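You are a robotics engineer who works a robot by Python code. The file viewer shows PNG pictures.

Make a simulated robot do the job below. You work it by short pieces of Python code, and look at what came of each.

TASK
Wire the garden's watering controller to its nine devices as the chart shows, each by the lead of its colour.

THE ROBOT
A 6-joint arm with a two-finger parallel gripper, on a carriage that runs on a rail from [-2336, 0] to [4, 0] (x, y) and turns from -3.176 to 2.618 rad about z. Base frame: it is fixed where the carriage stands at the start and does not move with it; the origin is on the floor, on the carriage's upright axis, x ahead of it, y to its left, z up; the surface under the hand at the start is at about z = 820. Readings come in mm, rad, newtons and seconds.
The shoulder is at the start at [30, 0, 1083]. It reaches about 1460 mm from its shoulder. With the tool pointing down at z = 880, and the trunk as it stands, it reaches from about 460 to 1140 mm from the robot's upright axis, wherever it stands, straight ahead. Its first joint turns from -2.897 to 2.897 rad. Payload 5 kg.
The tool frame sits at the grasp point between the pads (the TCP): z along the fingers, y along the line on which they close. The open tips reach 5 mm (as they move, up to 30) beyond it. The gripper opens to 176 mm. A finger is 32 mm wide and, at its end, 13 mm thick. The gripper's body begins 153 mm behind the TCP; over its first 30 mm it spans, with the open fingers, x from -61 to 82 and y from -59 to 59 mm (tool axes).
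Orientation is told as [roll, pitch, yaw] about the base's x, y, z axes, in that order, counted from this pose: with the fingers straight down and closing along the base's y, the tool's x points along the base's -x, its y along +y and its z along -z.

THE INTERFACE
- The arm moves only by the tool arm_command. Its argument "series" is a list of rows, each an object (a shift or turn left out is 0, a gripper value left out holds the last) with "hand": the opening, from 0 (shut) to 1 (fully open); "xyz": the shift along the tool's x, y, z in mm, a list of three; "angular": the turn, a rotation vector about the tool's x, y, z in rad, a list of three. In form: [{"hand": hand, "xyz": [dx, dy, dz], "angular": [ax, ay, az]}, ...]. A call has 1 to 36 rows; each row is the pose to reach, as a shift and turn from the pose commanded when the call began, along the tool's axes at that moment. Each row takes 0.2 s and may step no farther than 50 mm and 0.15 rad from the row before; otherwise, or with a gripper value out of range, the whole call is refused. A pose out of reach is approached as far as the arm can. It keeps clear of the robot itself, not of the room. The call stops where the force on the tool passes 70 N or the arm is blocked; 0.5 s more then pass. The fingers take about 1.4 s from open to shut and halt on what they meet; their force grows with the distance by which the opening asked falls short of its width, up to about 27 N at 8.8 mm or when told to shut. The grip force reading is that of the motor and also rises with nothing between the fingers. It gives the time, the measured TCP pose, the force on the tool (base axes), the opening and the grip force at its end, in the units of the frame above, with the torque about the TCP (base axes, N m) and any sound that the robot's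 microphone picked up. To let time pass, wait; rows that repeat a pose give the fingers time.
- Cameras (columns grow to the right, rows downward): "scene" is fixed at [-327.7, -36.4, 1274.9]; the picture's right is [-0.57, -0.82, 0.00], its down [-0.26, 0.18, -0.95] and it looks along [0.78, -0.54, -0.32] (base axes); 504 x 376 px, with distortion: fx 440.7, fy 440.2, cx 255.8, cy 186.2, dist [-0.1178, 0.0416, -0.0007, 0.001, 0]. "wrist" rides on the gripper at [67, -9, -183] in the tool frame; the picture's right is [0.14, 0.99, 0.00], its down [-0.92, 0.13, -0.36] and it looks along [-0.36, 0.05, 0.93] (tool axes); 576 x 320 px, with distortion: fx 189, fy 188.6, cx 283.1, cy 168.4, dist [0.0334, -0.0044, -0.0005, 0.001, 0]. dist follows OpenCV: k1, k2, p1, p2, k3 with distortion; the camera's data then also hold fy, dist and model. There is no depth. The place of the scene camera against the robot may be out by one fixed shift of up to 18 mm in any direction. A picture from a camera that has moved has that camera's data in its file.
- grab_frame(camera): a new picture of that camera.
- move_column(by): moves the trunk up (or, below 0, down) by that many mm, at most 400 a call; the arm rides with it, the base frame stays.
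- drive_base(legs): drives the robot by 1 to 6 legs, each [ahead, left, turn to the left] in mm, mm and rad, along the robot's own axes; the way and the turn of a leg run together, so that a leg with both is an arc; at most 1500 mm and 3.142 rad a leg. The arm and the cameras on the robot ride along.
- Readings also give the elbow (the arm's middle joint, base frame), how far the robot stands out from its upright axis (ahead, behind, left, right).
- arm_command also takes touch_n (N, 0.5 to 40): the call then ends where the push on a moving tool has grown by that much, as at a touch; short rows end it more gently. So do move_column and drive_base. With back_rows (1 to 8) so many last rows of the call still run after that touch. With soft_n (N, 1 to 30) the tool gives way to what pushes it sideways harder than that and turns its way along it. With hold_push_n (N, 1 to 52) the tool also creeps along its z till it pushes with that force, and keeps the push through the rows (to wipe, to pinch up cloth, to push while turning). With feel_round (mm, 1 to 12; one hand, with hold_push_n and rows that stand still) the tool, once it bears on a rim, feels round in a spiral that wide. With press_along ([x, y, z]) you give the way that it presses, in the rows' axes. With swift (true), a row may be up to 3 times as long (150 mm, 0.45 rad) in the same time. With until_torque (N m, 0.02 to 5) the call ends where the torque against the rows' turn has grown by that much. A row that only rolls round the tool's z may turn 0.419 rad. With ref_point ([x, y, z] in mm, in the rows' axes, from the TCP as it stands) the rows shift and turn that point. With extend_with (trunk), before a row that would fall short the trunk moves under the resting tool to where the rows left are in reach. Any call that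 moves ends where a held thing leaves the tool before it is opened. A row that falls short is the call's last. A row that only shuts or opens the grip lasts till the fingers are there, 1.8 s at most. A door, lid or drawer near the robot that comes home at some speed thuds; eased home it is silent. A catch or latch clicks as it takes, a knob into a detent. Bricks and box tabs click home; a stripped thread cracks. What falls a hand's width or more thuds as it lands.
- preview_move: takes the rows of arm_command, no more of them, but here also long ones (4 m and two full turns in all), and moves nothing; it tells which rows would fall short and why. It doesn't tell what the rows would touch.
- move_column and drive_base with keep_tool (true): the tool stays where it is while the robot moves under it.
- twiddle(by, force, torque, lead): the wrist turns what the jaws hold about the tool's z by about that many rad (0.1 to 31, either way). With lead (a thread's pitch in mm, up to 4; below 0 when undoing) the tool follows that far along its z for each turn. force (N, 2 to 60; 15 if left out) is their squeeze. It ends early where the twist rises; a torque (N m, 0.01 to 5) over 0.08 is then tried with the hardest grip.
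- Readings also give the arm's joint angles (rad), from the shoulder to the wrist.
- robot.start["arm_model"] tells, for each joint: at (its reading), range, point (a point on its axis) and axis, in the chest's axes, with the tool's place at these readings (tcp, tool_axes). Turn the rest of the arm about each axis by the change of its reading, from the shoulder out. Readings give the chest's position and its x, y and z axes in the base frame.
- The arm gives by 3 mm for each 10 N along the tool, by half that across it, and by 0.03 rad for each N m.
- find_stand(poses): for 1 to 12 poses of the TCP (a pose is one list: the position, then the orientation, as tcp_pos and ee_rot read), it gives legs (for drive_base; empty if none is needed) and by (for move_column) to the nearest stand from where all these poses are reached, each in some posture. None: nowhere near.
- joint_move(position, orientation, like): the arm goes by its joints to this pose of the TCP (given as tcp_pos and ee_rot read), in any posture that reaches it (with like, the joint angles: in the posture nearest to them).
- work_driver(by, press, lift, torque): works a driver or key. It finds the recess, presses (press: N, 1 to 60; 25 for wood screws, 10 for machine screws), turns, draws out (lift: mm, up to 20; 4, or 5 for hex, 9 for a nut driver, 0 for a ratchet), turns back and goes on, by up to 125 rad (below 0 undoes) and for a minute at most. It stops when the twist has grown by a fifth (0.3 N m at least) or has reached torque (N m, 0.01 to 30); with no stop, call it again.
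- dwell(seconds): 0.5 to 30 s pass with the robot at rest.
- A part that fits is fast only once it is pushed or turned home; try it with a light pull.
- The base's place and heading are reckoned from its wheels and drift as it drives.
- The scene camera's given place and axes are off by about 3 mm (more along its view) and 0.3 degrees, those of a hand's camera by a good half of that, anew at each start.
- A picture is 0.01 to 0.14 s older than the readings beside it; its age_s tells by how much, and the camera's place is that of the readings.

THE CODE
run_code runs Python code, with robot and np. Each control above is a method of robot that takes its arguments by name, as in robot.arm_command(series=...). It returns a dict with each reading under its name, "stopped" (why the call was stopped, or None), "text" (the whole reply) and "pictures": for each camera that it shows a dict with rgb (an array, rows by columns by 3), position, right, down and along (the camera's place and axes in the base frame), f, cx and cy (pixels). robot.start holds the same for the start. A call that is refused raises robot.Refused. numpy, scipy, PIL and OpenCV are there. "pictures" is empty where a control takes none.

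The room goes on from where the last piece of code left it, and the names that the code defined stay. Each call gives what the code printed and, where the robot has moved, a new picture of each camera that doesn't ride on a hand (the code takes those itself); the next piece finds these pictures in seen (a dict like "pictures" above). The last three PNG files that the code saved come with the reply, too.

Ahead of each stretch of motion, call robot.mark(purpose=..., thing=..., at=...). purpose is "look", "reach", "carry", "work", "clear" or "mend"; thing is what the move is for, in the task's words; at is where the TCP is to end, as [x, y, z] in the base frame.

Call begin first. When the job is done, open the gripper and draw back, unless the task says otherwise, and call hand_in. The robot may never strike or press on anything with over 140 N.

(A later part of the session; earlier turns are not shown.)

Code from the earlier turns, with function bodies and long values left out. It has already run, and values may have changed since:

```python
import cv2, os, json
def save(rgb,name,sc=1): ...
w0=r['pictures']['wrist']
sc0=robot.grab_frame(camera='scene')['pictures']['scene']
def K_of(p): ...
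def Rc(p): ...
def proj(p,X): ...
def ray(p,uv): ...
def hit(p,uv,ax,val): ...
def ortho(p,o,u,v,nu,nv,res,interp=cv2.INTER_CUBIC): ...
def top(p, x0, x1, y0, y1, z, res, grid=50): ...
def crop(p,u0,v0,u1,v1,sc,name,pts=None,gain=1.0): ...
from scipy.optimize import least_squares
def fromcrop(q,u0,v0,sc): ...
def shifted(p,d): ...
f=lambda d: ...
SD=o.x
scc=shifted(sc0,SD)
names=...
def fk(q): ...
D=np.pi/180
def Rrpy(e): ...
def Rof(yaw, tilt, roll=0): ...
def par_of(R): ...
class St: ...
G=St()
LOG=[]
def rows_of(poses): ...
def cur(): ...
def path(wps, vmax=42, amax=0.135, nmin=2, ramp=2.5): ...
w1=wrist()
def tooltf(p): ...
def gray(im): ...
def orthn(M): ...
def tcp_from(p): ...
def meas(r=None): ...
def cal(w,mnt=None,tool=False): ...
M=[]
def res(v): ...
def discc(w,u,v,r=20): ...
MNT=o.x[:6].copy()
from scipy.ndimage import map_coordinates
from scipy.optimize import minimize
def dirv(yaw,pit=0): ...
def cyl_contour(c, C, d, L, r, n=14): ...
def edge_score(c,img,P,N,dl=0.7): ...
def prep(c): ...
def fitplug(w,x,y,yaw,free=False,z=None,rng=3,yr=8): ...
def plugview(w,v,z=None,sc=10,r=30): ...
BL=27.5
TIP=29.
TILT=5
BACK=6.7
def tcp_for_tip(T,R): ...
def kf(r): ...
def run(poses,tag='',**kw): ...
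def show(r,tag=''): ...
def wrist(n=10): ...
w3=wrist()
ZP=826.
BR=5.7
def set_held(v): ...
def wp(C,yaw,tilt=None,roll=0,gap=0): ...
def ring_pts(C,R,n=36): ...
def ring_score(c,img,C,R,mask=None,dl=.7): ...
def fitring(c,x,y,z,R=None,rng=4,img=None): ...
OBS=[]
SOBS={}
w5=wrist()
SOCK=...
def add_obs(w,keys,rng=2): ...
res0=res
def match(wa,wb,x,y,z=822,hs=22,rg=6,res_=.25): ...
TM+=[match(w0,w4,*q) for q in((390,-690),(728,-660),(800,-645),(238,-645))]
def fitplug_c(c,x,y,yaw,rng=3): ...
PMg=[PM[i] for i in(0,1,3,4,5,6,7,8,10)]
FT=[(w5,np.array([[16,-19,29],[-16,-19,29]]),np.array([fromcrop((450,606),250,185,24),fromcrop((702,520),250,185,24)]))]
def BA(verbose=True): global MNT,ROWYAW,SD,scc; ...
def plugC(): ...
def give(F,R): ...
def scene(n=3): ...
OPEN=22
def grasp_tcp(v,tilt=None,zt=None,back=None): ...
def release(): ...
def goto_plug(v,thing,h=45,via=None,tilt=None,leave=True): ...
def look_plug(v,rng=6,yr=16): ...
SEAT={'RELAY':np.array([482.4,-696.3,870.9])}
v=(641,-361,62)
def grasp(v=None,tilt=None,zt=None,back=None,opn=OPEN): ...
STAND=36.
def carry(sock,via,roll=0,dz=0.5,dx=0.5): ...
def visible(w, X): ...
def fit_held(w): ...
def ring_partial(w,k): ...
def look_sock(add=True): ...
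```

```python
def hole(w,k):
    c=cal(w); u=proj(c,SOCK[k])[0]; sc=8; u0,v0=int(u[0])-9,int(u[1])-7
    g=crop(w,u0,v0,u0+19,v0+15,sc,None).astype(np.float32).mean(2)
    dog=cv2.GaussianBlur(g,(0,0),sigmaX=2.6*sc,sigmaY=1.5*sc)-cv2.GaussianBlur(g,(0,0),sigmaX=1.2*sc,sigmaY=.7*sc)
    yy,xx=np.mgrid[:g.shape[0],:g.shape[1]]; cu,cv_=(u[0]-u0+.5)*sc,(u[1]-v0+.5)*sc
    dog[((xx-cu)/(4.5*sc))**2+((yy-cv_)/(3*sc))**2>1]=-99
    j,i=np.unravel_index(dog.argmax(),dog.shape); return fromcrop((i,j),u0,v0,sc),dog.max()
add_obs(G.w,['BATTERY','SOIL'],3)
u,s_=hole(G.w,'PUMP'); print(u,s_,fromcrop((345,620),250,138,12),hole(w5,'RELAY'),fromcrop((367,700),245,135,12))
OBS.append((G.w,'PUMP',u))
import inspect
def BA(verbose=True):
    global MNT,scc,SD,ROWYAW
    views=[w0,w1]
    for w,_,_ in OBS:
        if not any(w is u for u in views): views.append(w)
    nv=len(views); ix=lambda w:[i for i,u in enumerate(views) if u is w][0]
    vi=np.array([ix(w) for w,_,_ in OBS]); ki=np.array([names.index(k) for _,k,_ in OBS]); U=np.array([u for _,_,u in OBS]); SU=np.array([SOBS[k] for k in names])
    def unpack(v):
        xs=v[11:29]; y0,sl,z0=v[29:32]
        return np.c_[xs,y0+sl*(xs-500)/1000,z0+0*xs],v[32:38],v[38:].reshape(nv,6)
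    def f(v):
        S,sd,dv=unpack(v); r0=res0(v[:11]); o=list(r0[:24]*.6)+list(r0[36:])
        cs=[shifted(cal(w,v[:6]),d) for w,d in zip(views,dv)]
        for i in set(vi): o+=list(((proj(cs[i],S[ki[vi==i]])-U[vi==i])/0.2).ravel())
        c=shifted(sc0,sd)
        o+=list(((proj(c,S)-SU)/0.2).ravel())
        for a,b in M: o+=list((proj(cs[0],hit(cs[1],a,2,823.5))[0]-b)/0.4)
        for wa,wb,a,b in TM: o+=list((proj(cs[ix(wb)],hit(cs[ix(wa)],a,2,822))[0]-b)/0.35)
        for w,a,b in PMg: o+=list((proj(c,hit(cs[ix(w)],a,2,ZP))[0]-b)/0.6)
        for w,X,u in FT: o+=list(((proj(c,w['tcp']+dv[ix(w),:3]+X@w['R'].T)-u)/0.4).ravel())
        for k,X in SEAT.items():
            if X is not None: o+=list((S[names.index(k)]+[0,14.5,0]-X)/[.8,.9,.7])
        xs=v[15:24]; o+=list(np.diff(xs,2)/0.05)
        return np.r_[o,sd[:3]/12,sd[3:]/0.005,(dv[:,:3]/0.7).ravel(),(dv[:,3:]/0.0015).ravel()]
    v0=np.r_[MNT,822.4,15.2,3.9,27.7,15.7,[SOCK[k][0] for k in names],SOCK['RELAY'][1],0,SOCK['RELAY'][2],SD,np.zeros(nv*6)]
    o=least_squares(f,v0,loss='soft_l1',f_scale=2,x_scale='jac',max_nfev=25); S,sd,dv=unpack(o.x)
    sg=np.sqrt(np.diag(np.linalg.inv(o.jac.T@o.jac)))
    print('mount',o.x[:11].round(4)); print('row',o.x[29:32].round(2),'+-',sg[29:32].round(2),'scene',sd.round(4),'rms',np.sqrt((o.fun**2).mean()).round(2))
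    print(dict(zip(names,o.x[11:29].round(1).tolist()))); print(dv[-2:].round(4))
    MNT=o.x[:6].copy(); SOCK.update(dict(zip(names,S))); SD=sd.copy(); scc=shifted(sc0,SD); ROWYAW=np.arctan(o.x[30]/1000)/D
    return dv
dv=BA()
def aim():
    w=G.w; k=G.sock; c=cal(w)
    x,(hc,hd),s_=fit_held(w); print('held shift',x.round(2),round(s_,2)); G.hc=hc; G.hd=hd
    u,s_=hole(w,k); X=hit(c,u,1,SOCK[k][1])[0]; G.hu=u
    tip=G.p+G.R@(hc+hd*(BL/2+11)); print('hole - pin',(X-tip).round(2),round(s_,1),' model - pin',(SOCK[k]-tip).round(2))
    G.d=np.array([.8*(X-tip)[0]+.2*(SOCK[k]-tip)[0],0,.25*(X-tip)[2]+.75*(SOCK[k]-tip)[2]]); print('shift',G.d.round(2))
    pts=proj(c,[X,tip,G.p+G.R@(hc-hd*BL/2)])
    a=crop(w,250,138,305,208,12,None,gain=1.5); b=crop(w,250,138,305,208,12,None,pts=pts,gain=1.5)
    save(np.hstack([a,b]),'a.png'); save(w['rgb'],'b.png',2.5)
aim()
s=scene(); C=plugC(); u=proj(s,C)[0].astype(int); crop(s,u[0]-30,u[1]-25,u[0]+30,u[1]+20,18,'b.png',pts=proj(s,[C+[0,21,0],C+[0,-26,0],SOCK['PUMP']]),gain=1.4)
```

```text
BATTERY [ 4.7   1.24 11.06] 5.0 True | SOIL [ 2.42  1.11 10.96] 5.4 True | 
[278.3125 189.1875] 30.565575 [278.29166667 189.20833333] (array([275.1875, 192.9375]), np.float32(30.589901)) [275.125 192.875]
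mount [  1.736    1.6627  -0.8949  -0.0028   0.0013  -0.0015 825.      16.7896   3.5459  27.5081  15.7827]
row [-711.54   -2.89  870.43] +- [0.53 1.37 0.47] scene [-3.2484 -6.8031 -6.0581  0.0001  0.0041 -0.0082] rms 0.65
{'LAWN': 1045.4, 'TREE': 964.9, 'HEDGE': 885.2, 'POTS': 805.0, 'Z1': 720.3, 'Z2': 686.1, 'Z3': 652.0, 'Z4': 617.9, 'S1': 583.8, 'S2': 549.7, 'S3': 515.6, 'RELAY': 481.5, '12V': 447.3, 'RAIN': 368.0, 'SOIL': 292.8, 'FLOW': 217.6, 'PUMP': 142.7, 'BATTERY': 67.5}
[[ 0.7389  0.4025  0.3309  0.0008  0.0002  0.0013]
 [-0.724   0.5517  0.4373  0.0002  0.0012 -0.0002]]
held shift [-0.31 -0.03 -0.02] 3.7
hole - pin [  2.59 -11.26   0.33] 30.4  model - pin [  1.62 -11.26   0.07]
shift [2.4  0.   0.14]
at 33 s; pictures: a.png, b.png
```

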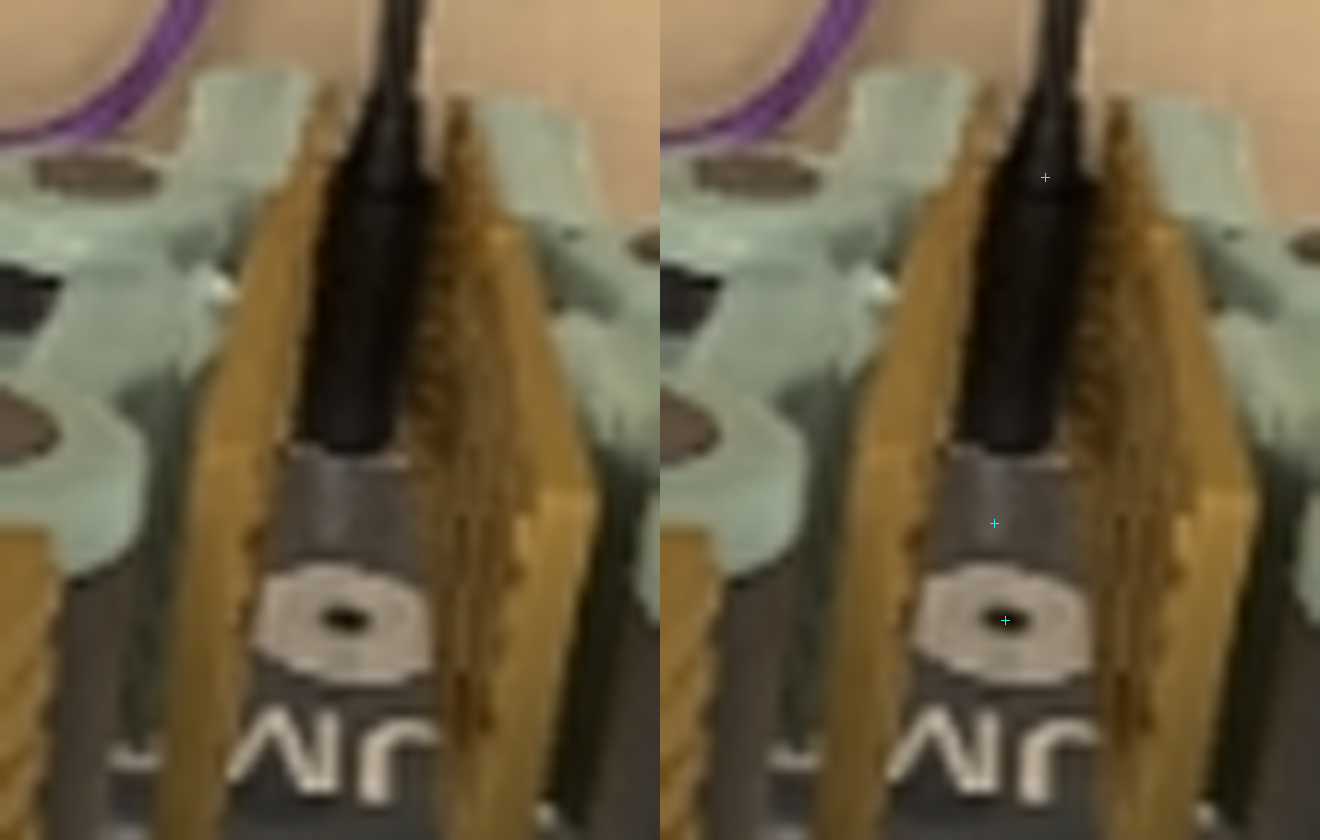

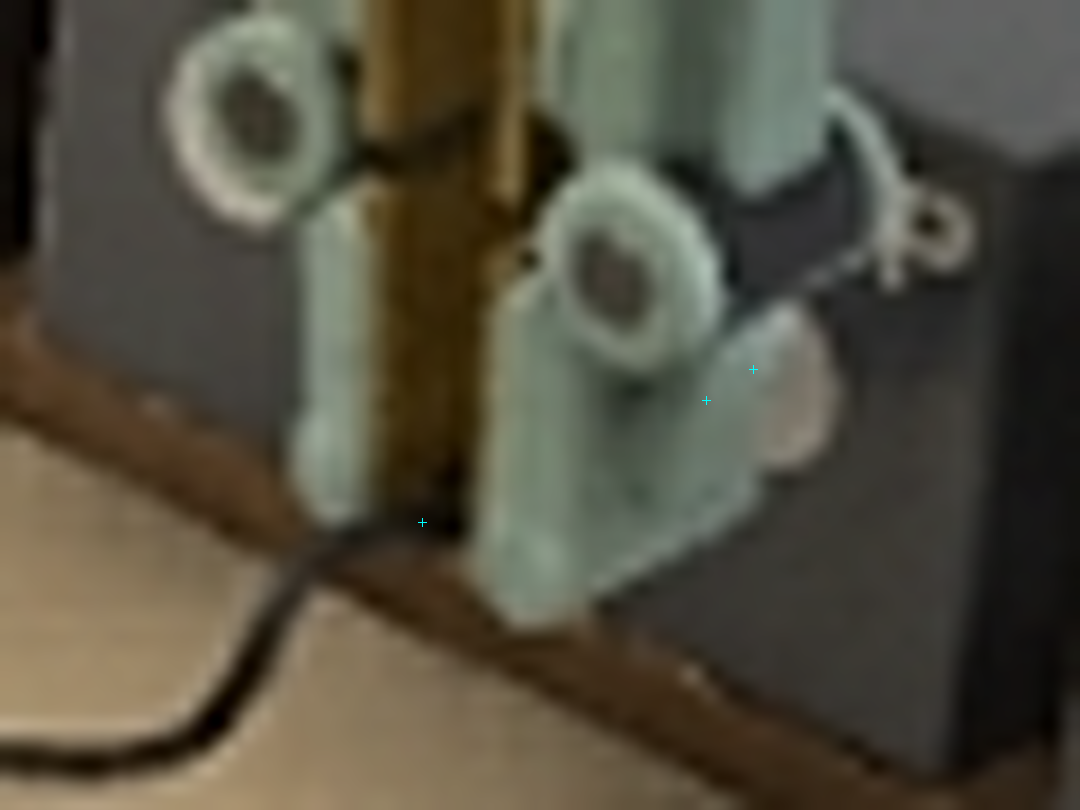

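```python
def insert(over=6.0,touch=24):
    k=G.sock; C=plugC(); L=C[1]-(SOCK[k][1]+14.7)+over
    robot.mark(purpose='work',thing=G.thing+' into '+k,at=list(G.p+G.d+[0,-L+over,0]))
    n=int(np.ceil((L-8)/2.5)); ys=np.r_[4,8,8+(L-8)*np.arange(1,n+1)/n]
    P=[(G.p+G.d*min(1,(i+1)/2)+[0,-y,0],G.R.copy(),0) for i,y in enumerate(ys)]
    r=run(P,'push',touch_n=touch)
    F=np.array(r['force']); Cn=plugC()+give(F,G.R)+[0,.04*F[1],0]
    print('plug - socket',(Cn-SOCK[k]).round(1)); return 'snap' in r['text'] or 'click' in r['text']
def tug(n=4.0):
    k=G.sock; F=np.array(G.r['force']); 
    p=G.p+[F[0]*.2,F[1]*.35+n*.27,F[2]*.2]
    robot.mark(purpose='work',thing=G.thing+', light pull',at=list(p))
    r=run([((G.p+p)/2,G.R.copy(),0),(p,G.R.copy(),0),(p,G.R.copy(),0)],'pull')
    F=np.array(r['force']); Cn=plugC()+give(F,G.R); print('plug - socket',(Cn-SOCK[k]).round(1))
    if F[1]<-1.8: SEAT[k]=Cn; print('HOLDS')
    w=wrist(); G.ws=w; crop(w,250,138,305,208,10,'a.png',gain=1.7)
if insert(): tug()
else: w=wrist(); crop(w,250,138,305,208,12,'a.png',gain=1.7)
s=scene(); save(np.clip(top(s,30,930,-730,-280,825,0.55,50)*1.3,0,255),'b.png')
```

```text
push t 35.6 cmd [ 141.8 -680.2  894.2] [-89.9   4.3  -0. ] F [-1.1, -0.4, 0.6] T [0.0, 0.03, 0.0] gap 12.0 gf 27.1 | cam-cmd [ 0.   0.1 -0.2] read-cmd [-0.  -0.1  0.2] dang [-0. -0. -0.]
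   >> stopped in row 10: the force on the tool changed by as much as was asked; the commanded pose now lies on the row's line, as far along as the tool got
plug - socket [-1.1 22.4 -1.1]
at 36 s; pictures: scene, a.png, b.png
```

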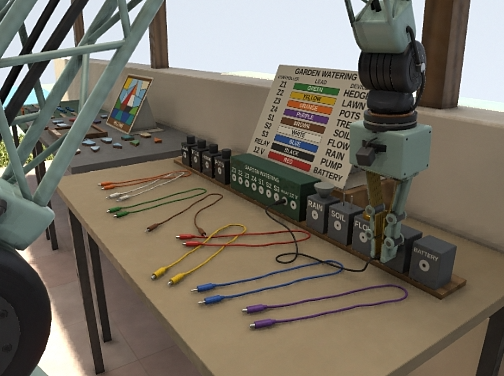

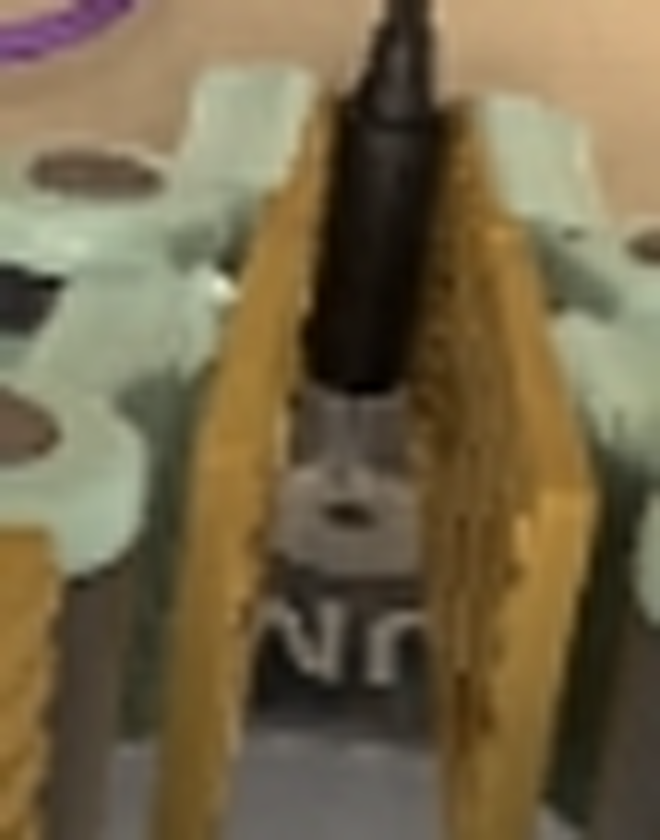

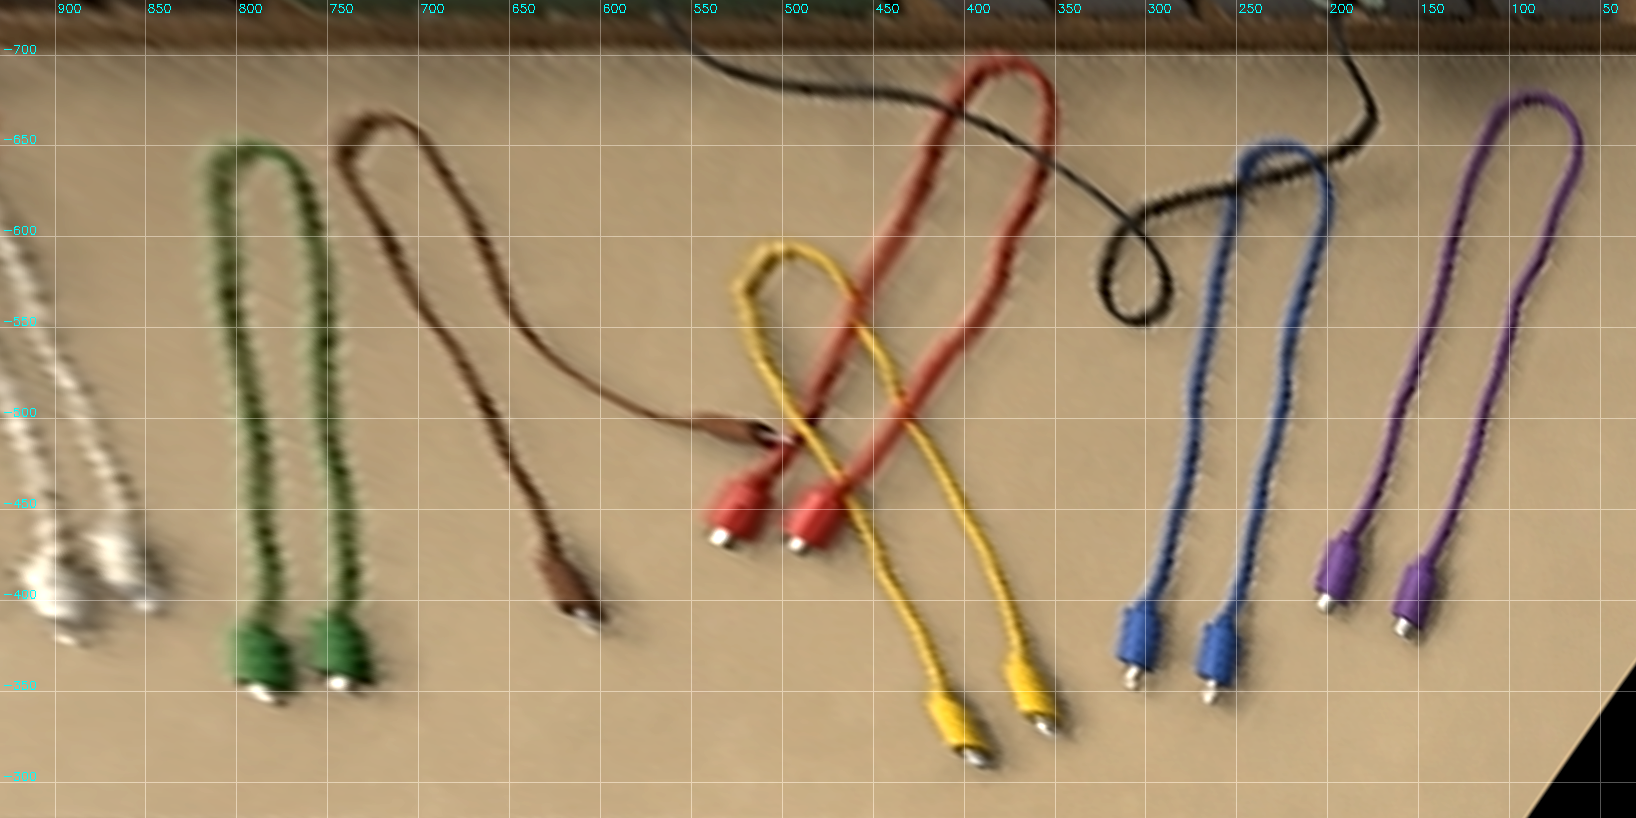

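```python
wn=wrist(30)
def gam(w,u0,v0,u1,v1,sc,g=.55,pts=None):
    q=dict(w); q['rgb']=(255*(w['rgb']/255.)**g).astype(np.uint8); return crop(q,u0,v0,u1,v1,sc,None,pts=pts)
save(np.hstack([gam(w,266,136,296,198,12) for w in(w3,w5,G.wg,G.w,wn)]),'a.png')
s=scene(); C=plugC(); u=proj(s,C)[0].astype(int); crop(s,u[0]-30,u[1]-25,u[0]+30,u[1]+20,18,'b.png',pts=proj(s,[C+[0,21,0],C+[0,-26,0],SOCK['PUMP']]),gain=1.6)
print(LOG[-1]['text']); print(SOCK['PUMP'],plugC())
```

```text
clock: 35.6
tcp_pos: [141.8, -680.3, 894.4]
ee_rot: [0.0, -0.075, -1.569]
force: [-1.1, -0.4, 0.6]
torque: [0.0, 0.03, 0.0]
finger_gap: 12.0
grasp_force: 27.1
joint angles: [1.4, 0.564, 0.0, 2.044, -0.028, 0.459, 0.194]
elbow: [100.3, -379.3, 1609.3]
joints allow a turn about the tool's z of: [2.793, -3.142]
trunk travel left (down, up): [-50.0, 300.0]
robot x, y, heading: [-3.1, -0.2, -0.002]
stands out: [247.0, 2566.0, 340.0, 728.0]
chest position: [-0.6, 0.2, 1083.1]
chest axes: [[1.0, -0.0003, 0.0], [0.0003, 1.0, 0.0], [0.0, 0.0, 1.0]]
stopped in row 10: the force on the tool changed by as much as was asked; the commanded pose now lies on the row's line, as far along as the tool got
[ 142.6554739  -710.50562723  870.43357937] [ 141.87767515 -687.96003411  869.15464585]
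at 36 s; pictures: a.png, b.png
```

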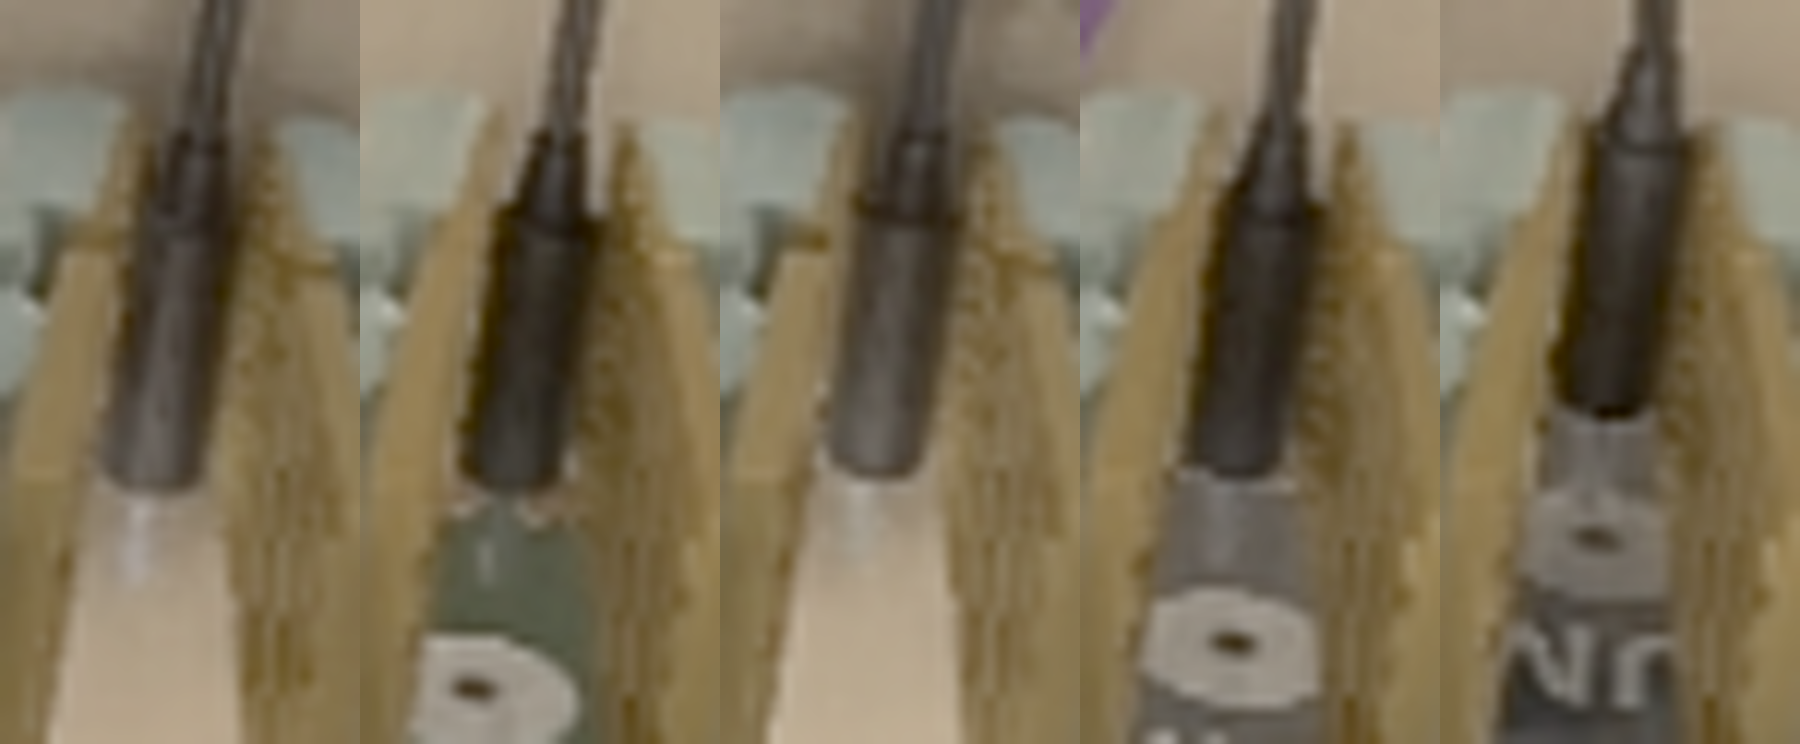

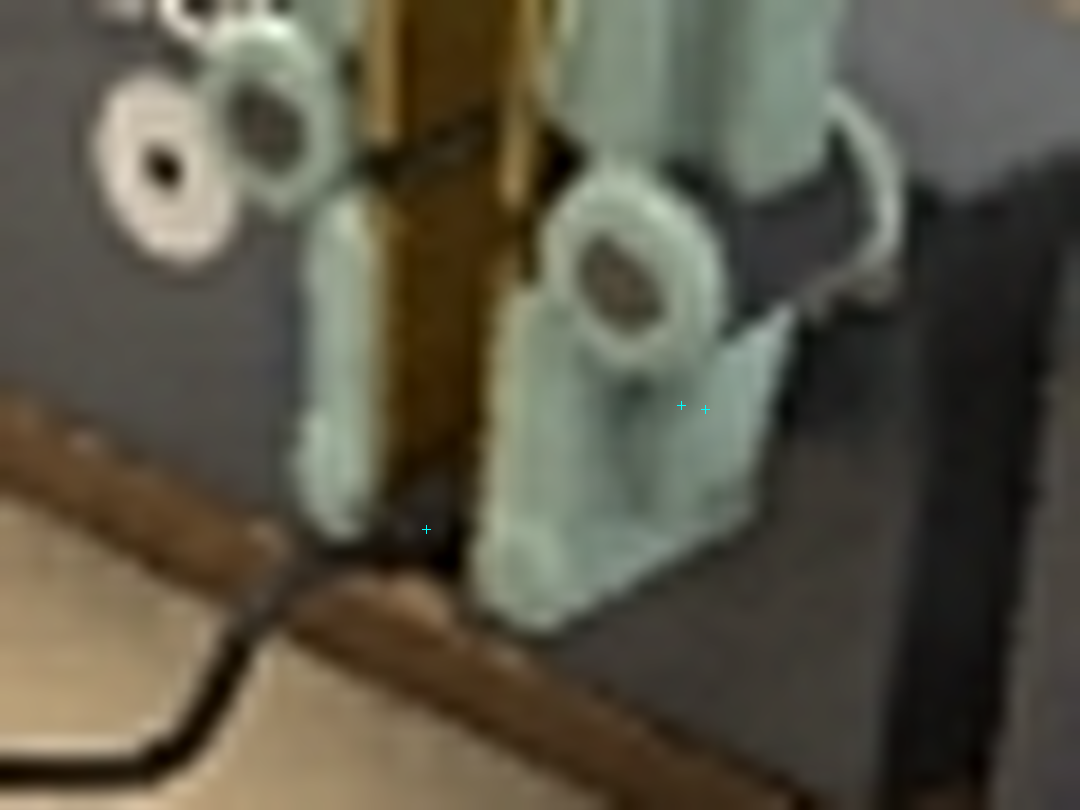

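```python
ex=np.array([-np.cos(5*D),0,np.sin(5*D)]); G.hc=G.hc-6*ex; G.w=wn
aim()
robot.mark(purpose='mend',thing='black lead, second plug into PUMP',at=list(G.p+[1.3,-12,1.5]))
run([(G.p+[G.d[0],0.5,1.6],Rof(-90,5),0)],'line up')
def feel(push=15,rad=3.5):
    P=[(G.p.copy(),G.R.copy(),0)]*3
    r=run(P,'feel',hold_push_n=push,feel_round=rad,press_along=[float(v) for v in G.R.T@[0,-1,0]])
    print('plug - socket (as measured)',(plugC()+give(r['force'],G.R)-SOCK[G.sock]).round(1)); return r
r=feel(); print(r['text'])
w=wrist(); save(gam(w,250,130,305,208,10),'a.png')
```

```text
held shift [-0.97 -0.02 -0.22] 4.0
hole - pin [ 1.32 -4.77  1.73] 16.0  model - pin [ 0.87 -4.77  1.5 ]
shift [1.23 0.   1.56]
line up t 36.2 cmd [ 143.3 -678.9  896.4] [-90.    5.1  -0. ] F [0.3, 0.2, -0.4] T [-0.06, 0.02, 0.0] gap 12.0 gf 26.9 | cam-cmd [-0.4 -0.2  0.1] read-cmd [0.8 1.7 1. ] dang [-0.2  0.5 -0. ]
feel t 41.3 cmd [ 143.3 -693.4  899.2] [-89.9   0.5   1.3] F [0.5, 0.2, -1.1] T [-0.01, -0.1, 0.03] gap 12.0 gf 26.3 | cam-cmd [ 0.1 -0.4 -0. ] read-cmd [-0.1  0.4  0. ] dang [ 0. -0. -0.]
   >> mean force: [0.52, 6.02, 0.03]
   >> the tool went since the first touch: [-0.6, -5.3, 1.7]
   >> stopped in row 3: it sank and bears again, or is held from two sides; the commanded pose is now the measured one
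plug - socket (as measured) [ 1.4 18.   3.5]
clock: 41.3
tcp_pos: [143.2, -693.0, 899.2]
ee_rot: [0.024, -0.01, -1.571]
force: [0.5, 0.2, -1.1]
mean force: [0.52, 6.02, 0.03]
torque: [-0.01, -0.1, 0.03]
finger_gap: 12.0
grasp_force: 26.3
joint angles: [1.419, 0.59, 0.0, 1.96, 0.038, 0.578, 0.12]
elbow: [91.3, -395.0, 1595.9]
joints allow a turn about the tool's z of: [2.793, -3.142]
the tool went since the first touch: [-0.6, -5.3, 1.7]
trunk travel left (down, up): [-50.0, 300.0]
robot x, y, heading: [-3.1, -0.2, -0.002]
stands out: [247.0, 2566.0, 340.0, 753.0]
chest position: [-0.6, 0.2, 1083.1]
chest axes: [[1.0, -0.0002, 0.0], [0.0002, 1.0, 0.0001], [0.0, -0.0001, 1.0]]
stopped in row 3: it sank and bears again, or is held from two sides; the commanded pose is now the measured one
at 41 s; pictures: scene, b.png, a.png
```

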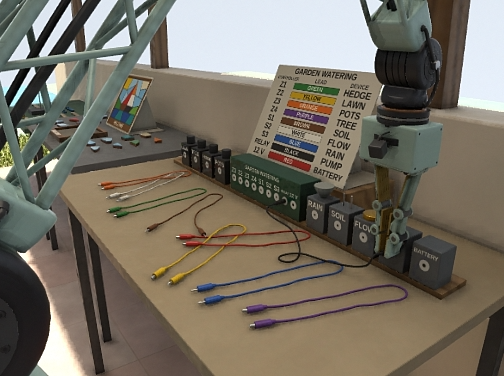

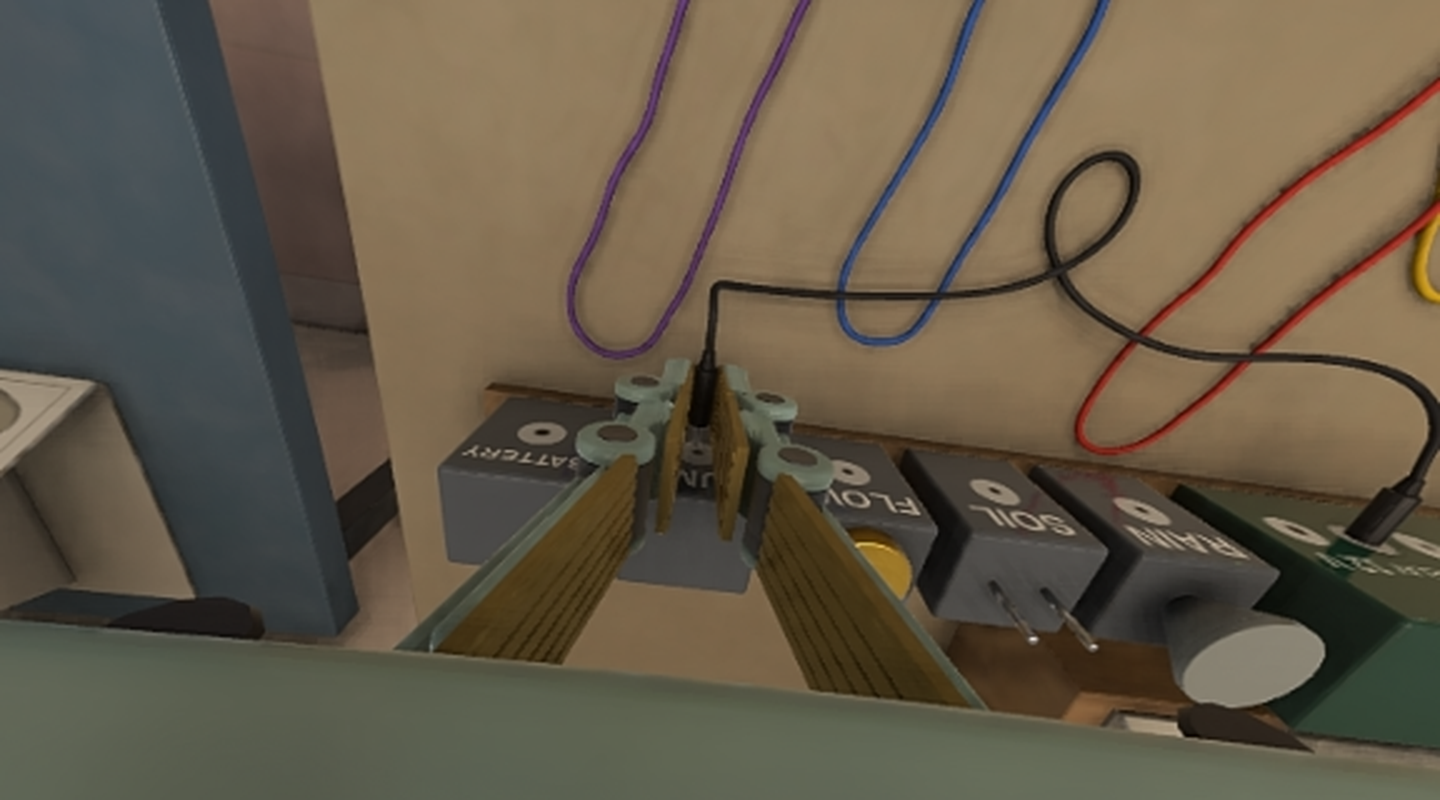

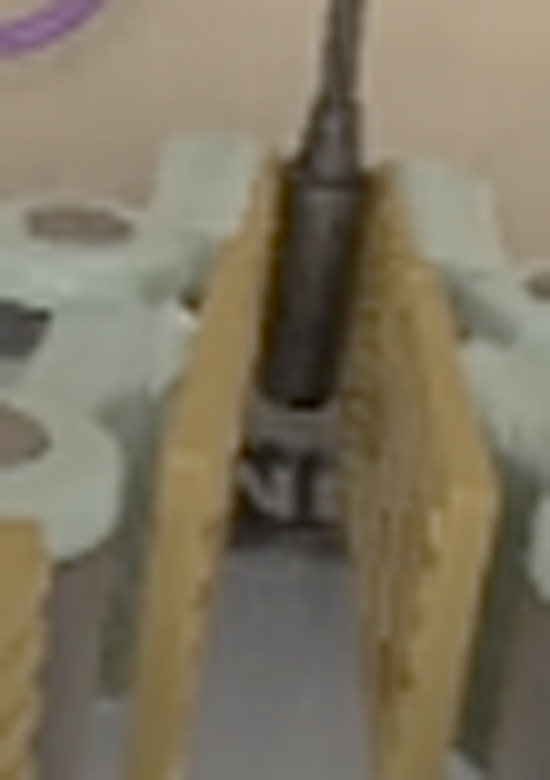

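```python
G.hc=np.array([-7.6,0,25.4]); Rn=Rof(-90,5)
C=np.array([143.3,SOCK['PUMP'][1]+18.3,SOCK['PUMP'][2]]); pn=C-Rn@G.hc; print(pn,G.p)
robot.mark(purpose='mend',thing='black lead, second plug: grip farther back',at=list(pn))
run([(G.p.copy(),G.R.copy(),18)],'open')
run([((G.p+pn)/2,Rof(-90,3,.5),18),(pn,Rn,18),(pn,Rn,18)],'back')
w=wrist(); a=gam(w,250,130,305,208,10); G.w=w; print(fit_held(w))
save(a,'a.png')
s=scene(); C=plugC(); u=proj(s,C)[0].astype(int); crop(s,u[0]-30,u[1]-25,u[0]+30,u[1]+20,18,'b.png',pts=proj(s,[C+[0,21,0],C+[0,-26,0],SOCK['PUMP']]),gain=1.6)
```

```text
[ 143.3        -682.42079166  895.07454106] [ 143.28088866 -693.39085881  899.19814966]
open t 42.0 cmd [ 143.1 -693.4  899. ] [-89.9   0.4   1.3] F [0.4, 0.8, -0.3] T [0.05, 0.02, 0.01] gap 18.1 gf 0.0 | cam-cmd [-0.5 -0.4 -0.7] read-cmd [0.1 0.3 0.4] dang [-0.1 -0.2  0.1]
   >> mean force: [-0.24, 0.59, -0.44]
back t 42.9 cmd [ 143.2 -682.5  894.9] [-90.   5.   0.] F [0.3, -0.2, 0.6] T [-0.04, 0.01, 0.01] gap 18.1 gf 0.1 | cam-cmd [ 0.2 -0.3 -0.4] read-cmd [-0.5 -0.2 -0.1] dang [ 0.1 -0.1  0.1]
(array([ 0.52417448,  0.36848849, -0.37283674]), (array([-8.12217984,  0.36848849, 25.44568482]), array([-0.99617361, -0.00650709,  0.0871539 ])), np.float64(3.453471298191933))
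at 43 s; pictures: scene, a.png, b.png
```

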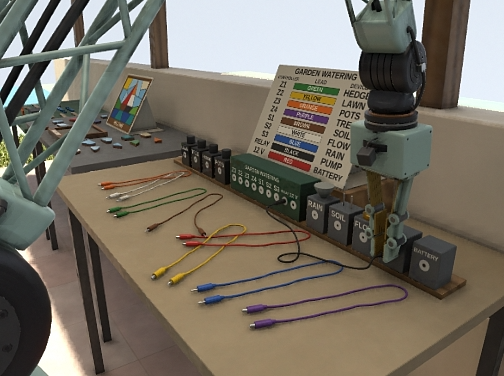

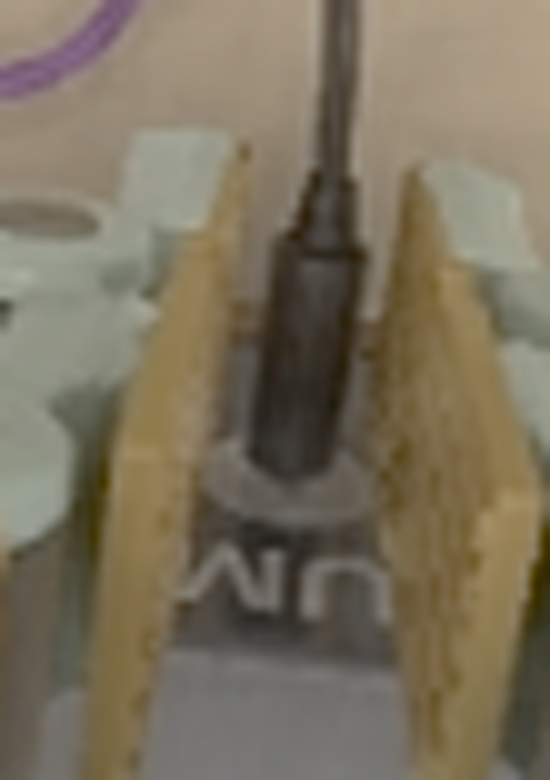

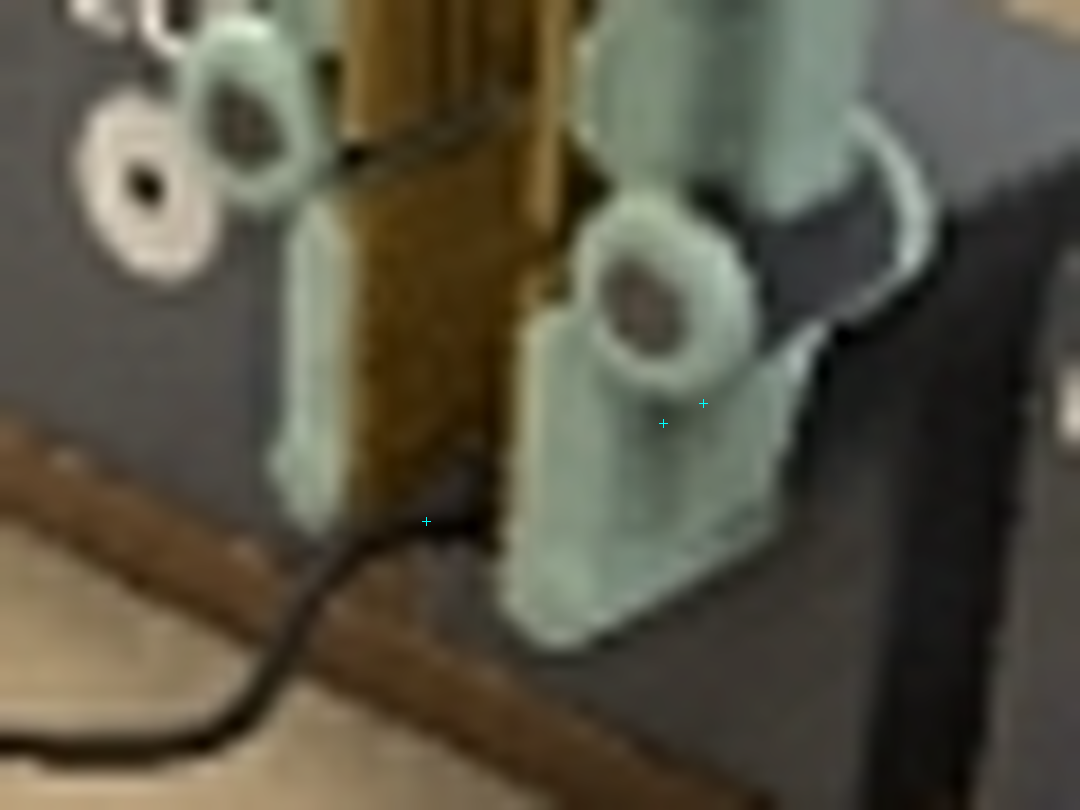

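```python
G.hc=np.array([-8.1,0,25.4])
p=G.p+[0.3,0,0]
run([(p,G.R.copy(),0)],'shut')
def press(over=5.0,touch=20):
    k=G.sock; C=plugC(); L=C[1]-(SOCK[k][1]+14.7)+over; n=int(np.ceil(L/2))
    robot.mark(purpose='work',thing=G.thing+' into '+k,at=list(G.p+[0,-L+over,0]))
    r=run([(G.p+[0,-L*i/n,0],G.R.copy(),0) for i in range(1,n+1)],'push',touch_n=touch)
    F=np.array(r['force']); print('plug - socket',(plugC()+give(F,G.R)+[0,.04*F[1],0]-SOCK[k]).round(1)); return 'snap' in r['text'] or 'click' in r['text']
if press(): tug()
else: w=wrist(); crop(w,250,138,305,208,12,'a.png',gain=1.7)
```

```text
shut t 43.7 cmd [ 143.5 -682.6  894.9] [-90.    5.    0.1] F [1.1, -0.3, -0.4] T [0.03, 0.0, 0.02] gap 12.0 gf 26.2 | cam-cmd [ 0.2 -0.2 -0.3] read-cmd [-0.5 -0.   0. ] dang [ 0.2 -0.1  0.1]
push t 44.7 cmd [ 143.5 -690.5  894.6] [-90.    5.    0.1] F [0.2, 13.1, 4.6] T [0.13, -0.02, 0.01] gap 12.0 gf 26.4 | cam-cmd [ 0.5  4.8 -1.4] read-cmd [0.3 2.8 0.3] dang [ 0.1 -0.7  0.1]
   >> heard: snap
plug - socket [ 0.9 14.1  1. ]
pull t 45.4 cmd [ 143.4 -685.   895.3] [-90.    5.    0.1] F [0.6, -3.8, 0.0] T [-0.08, -0.04, 0.04] gap 12.0 gf 26.5 | cam-cmd [-1.1 -0.8 -1.5] read-cmd [ 0.4 -2.4 -0.8] dang [0.  0.1 0.2]
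plug - socket [ 1.  14.1  0.3]
HOLDS
at 45 s; pictures: scene, a.png
```

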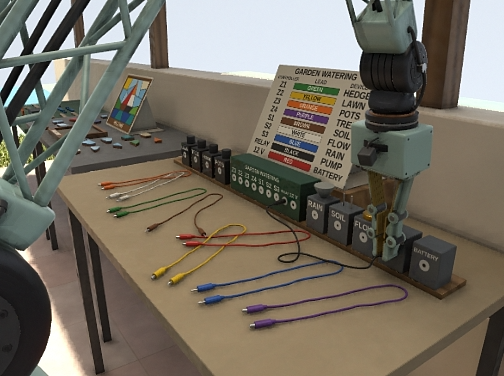

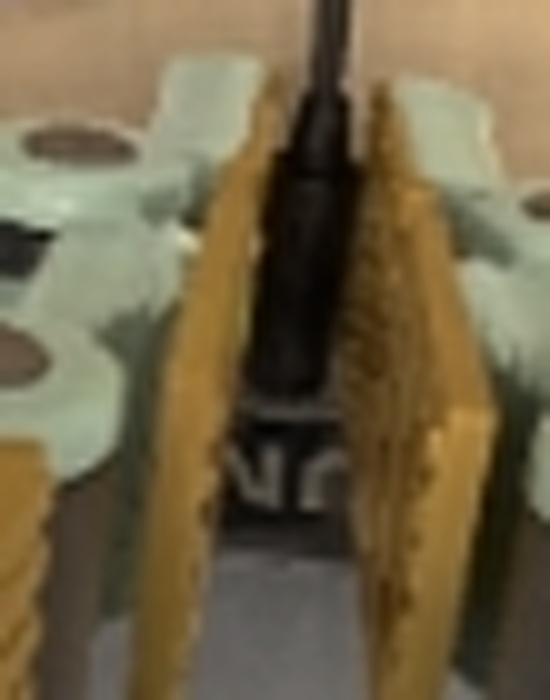

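```python
def cur():
    a=par_of(G.R); q=G.r['joint angles']; ref=-(q[0]+q[6])/D
    a[0]+=360*np.round((ref-a[0])/360); return np.r_[G.p,a,G.gap]
TILT=2; BACK=7.2
print(cur())
v=(527,-495,-193)
goto_plug(v,'brown lead, first plug'); look_plug(v)
```

```text
[ 143.44131017 -684.98042525  895.30539914  -89.96039542    4.97388197    0.07279934    0.        ]
open t 46.2 cmd [ 143.5 -684.8  895.4] [-89.9   4.9   0. ] F [0.4, -0.1, 0.0] T [-0.02, -0.04, 0.0] gap 21.5 gf 0.2 | cam-cmd [-0.3  0.6  0.8] read-cmd [0.5 0.8 0.5] dang [ 0.1 -0.3 -0.2]
   >> mean force: [0.5, -1.95, -0.56]
over t 50.1 cmd [ 535.  -497.2  895. ] [167.   2.   0.] F [-0.8, 0.0, 0.5] T [-0.07, -0.04, -0.01] gap 25.1 gf 0.1 | cam-cmd [ 0.1 -1.2 -0.6] read-cmd [ 0.1 -1.7 -0.9] dang [-0.   0.   0.1]
plug [ 522.55 -490.24 -190.33] 3.11
at 50 s; pictures: scene, a.png, b.png
```

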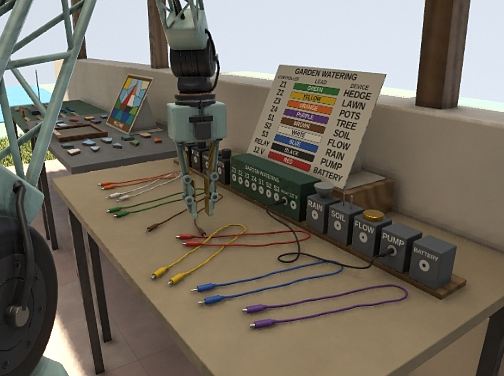

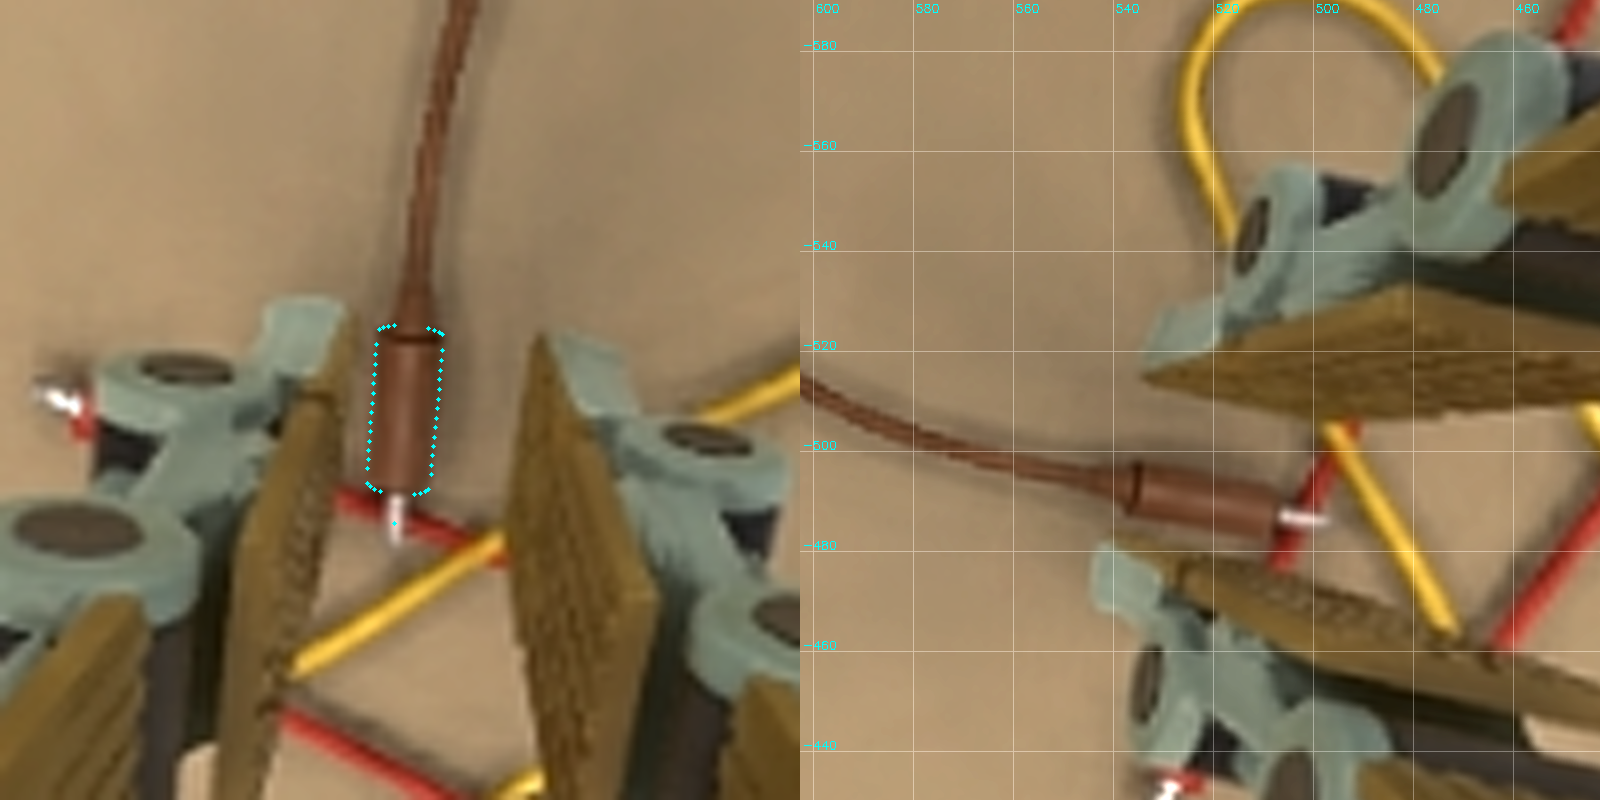

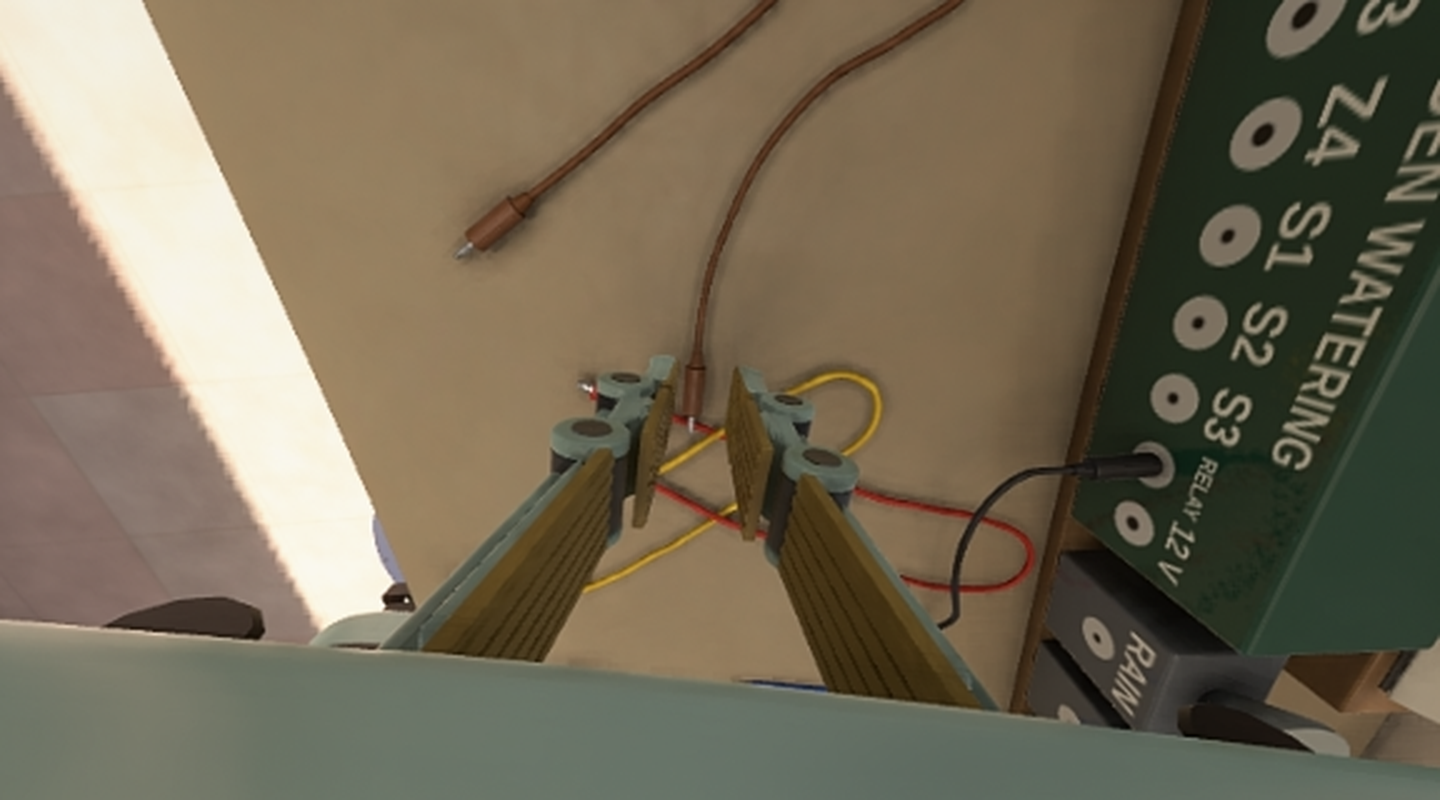

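```python
add_obs(G.w,['Z4','S1','S2','S3','12V','RAIN'],3); dv=BA()
G.v,s_=fitplug(G.w,*G.v); print(G.v)
grasp(opn=19)
```

```text
Z4 [-0.71 -3.28 11.36] 5.2 True | S1 [-1.22 -3.3  11.31] 5.3 True | S2 [-1.71 -3.3  11.32] 5.4 True | S3 [-2.15 -3.36 11.31] 5.5 True | 12V [-2.89 -3.3  11.34] 5.6 True | RAIN [-3.64 -3.31 11.2 ] 5.2 True | 
mount [  1.9645   1.6788  -0.9502  -0.0032   0.0012  -0.0023 825.      17.9827   3.6815  28.0269  15.8215]
row [-711.03   -2.    870.51] +- [0.43 1.25 0.39] scene [-3.2805 -7.7799 -6.6115 -0.0001  0.004  -0.007 ] rms 0.66
{'LAWN': 1045.2, 'TREE': 964.7, 'HEDGE': 885.1, 'POTS': 804.9, 'Z1': 720.2, 'Z2': 686.1, 'Z3': 652.0, 'Z4': 617.9, 'S1': 583.8, 'S2': 549.7, 'S3': 515.6, 'RELAY': 481.5, '12V': 447.4, 'RAIN': 368.2, 'SOIL': 293.0, 'FLOW': 217.9, 'PUMP': 143.0, 'BATTERY': 67.9}
[[-0.5383  0.4174  0.2942  0.0002  0.0015 -0.0001]
 [ 0.399  -1.3917  0.4308 -0.0015 -0.0002  0.0005]]
[ 522.70399542 -490.47254401 -190.2960802 ]
down t 51.4 cmd [ 531.1 -492.3  850. ] [169.7   2.    0. ] F [0.6, -0.2, -0.3] T [0.0, 0.01, 0.01] gap 19.2 gf 0.2 | cam-cmd [ 1.1 -1.9 -1. ] read-cmd [ 2.3 -1.4 -0.4] dang [-0.1  0.1 -0. ]
shut t 52.2 cmd [ 531.3 -492.5  849.9] [169.7   2.    0. ] F [0.9, 0.2, 1.2] T [-0.03, 0.0, 0.0] gap 12.0 gf 26.1 | cam-cmd [ 0.8 -1.7 -0.7] read-cmd [ 2.  -1.1 -0.2] dang [-0.1  0.   0. ]
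   >> mean force: [0.12, 0.05, -0.04]
in hand [ 522.78 -491.27 -187.03] 2.65
held centre [-7.78  0.33 24.22] axis [-0.998  0.058  0.036]
at 52 s; pictures: scene, a.png
```

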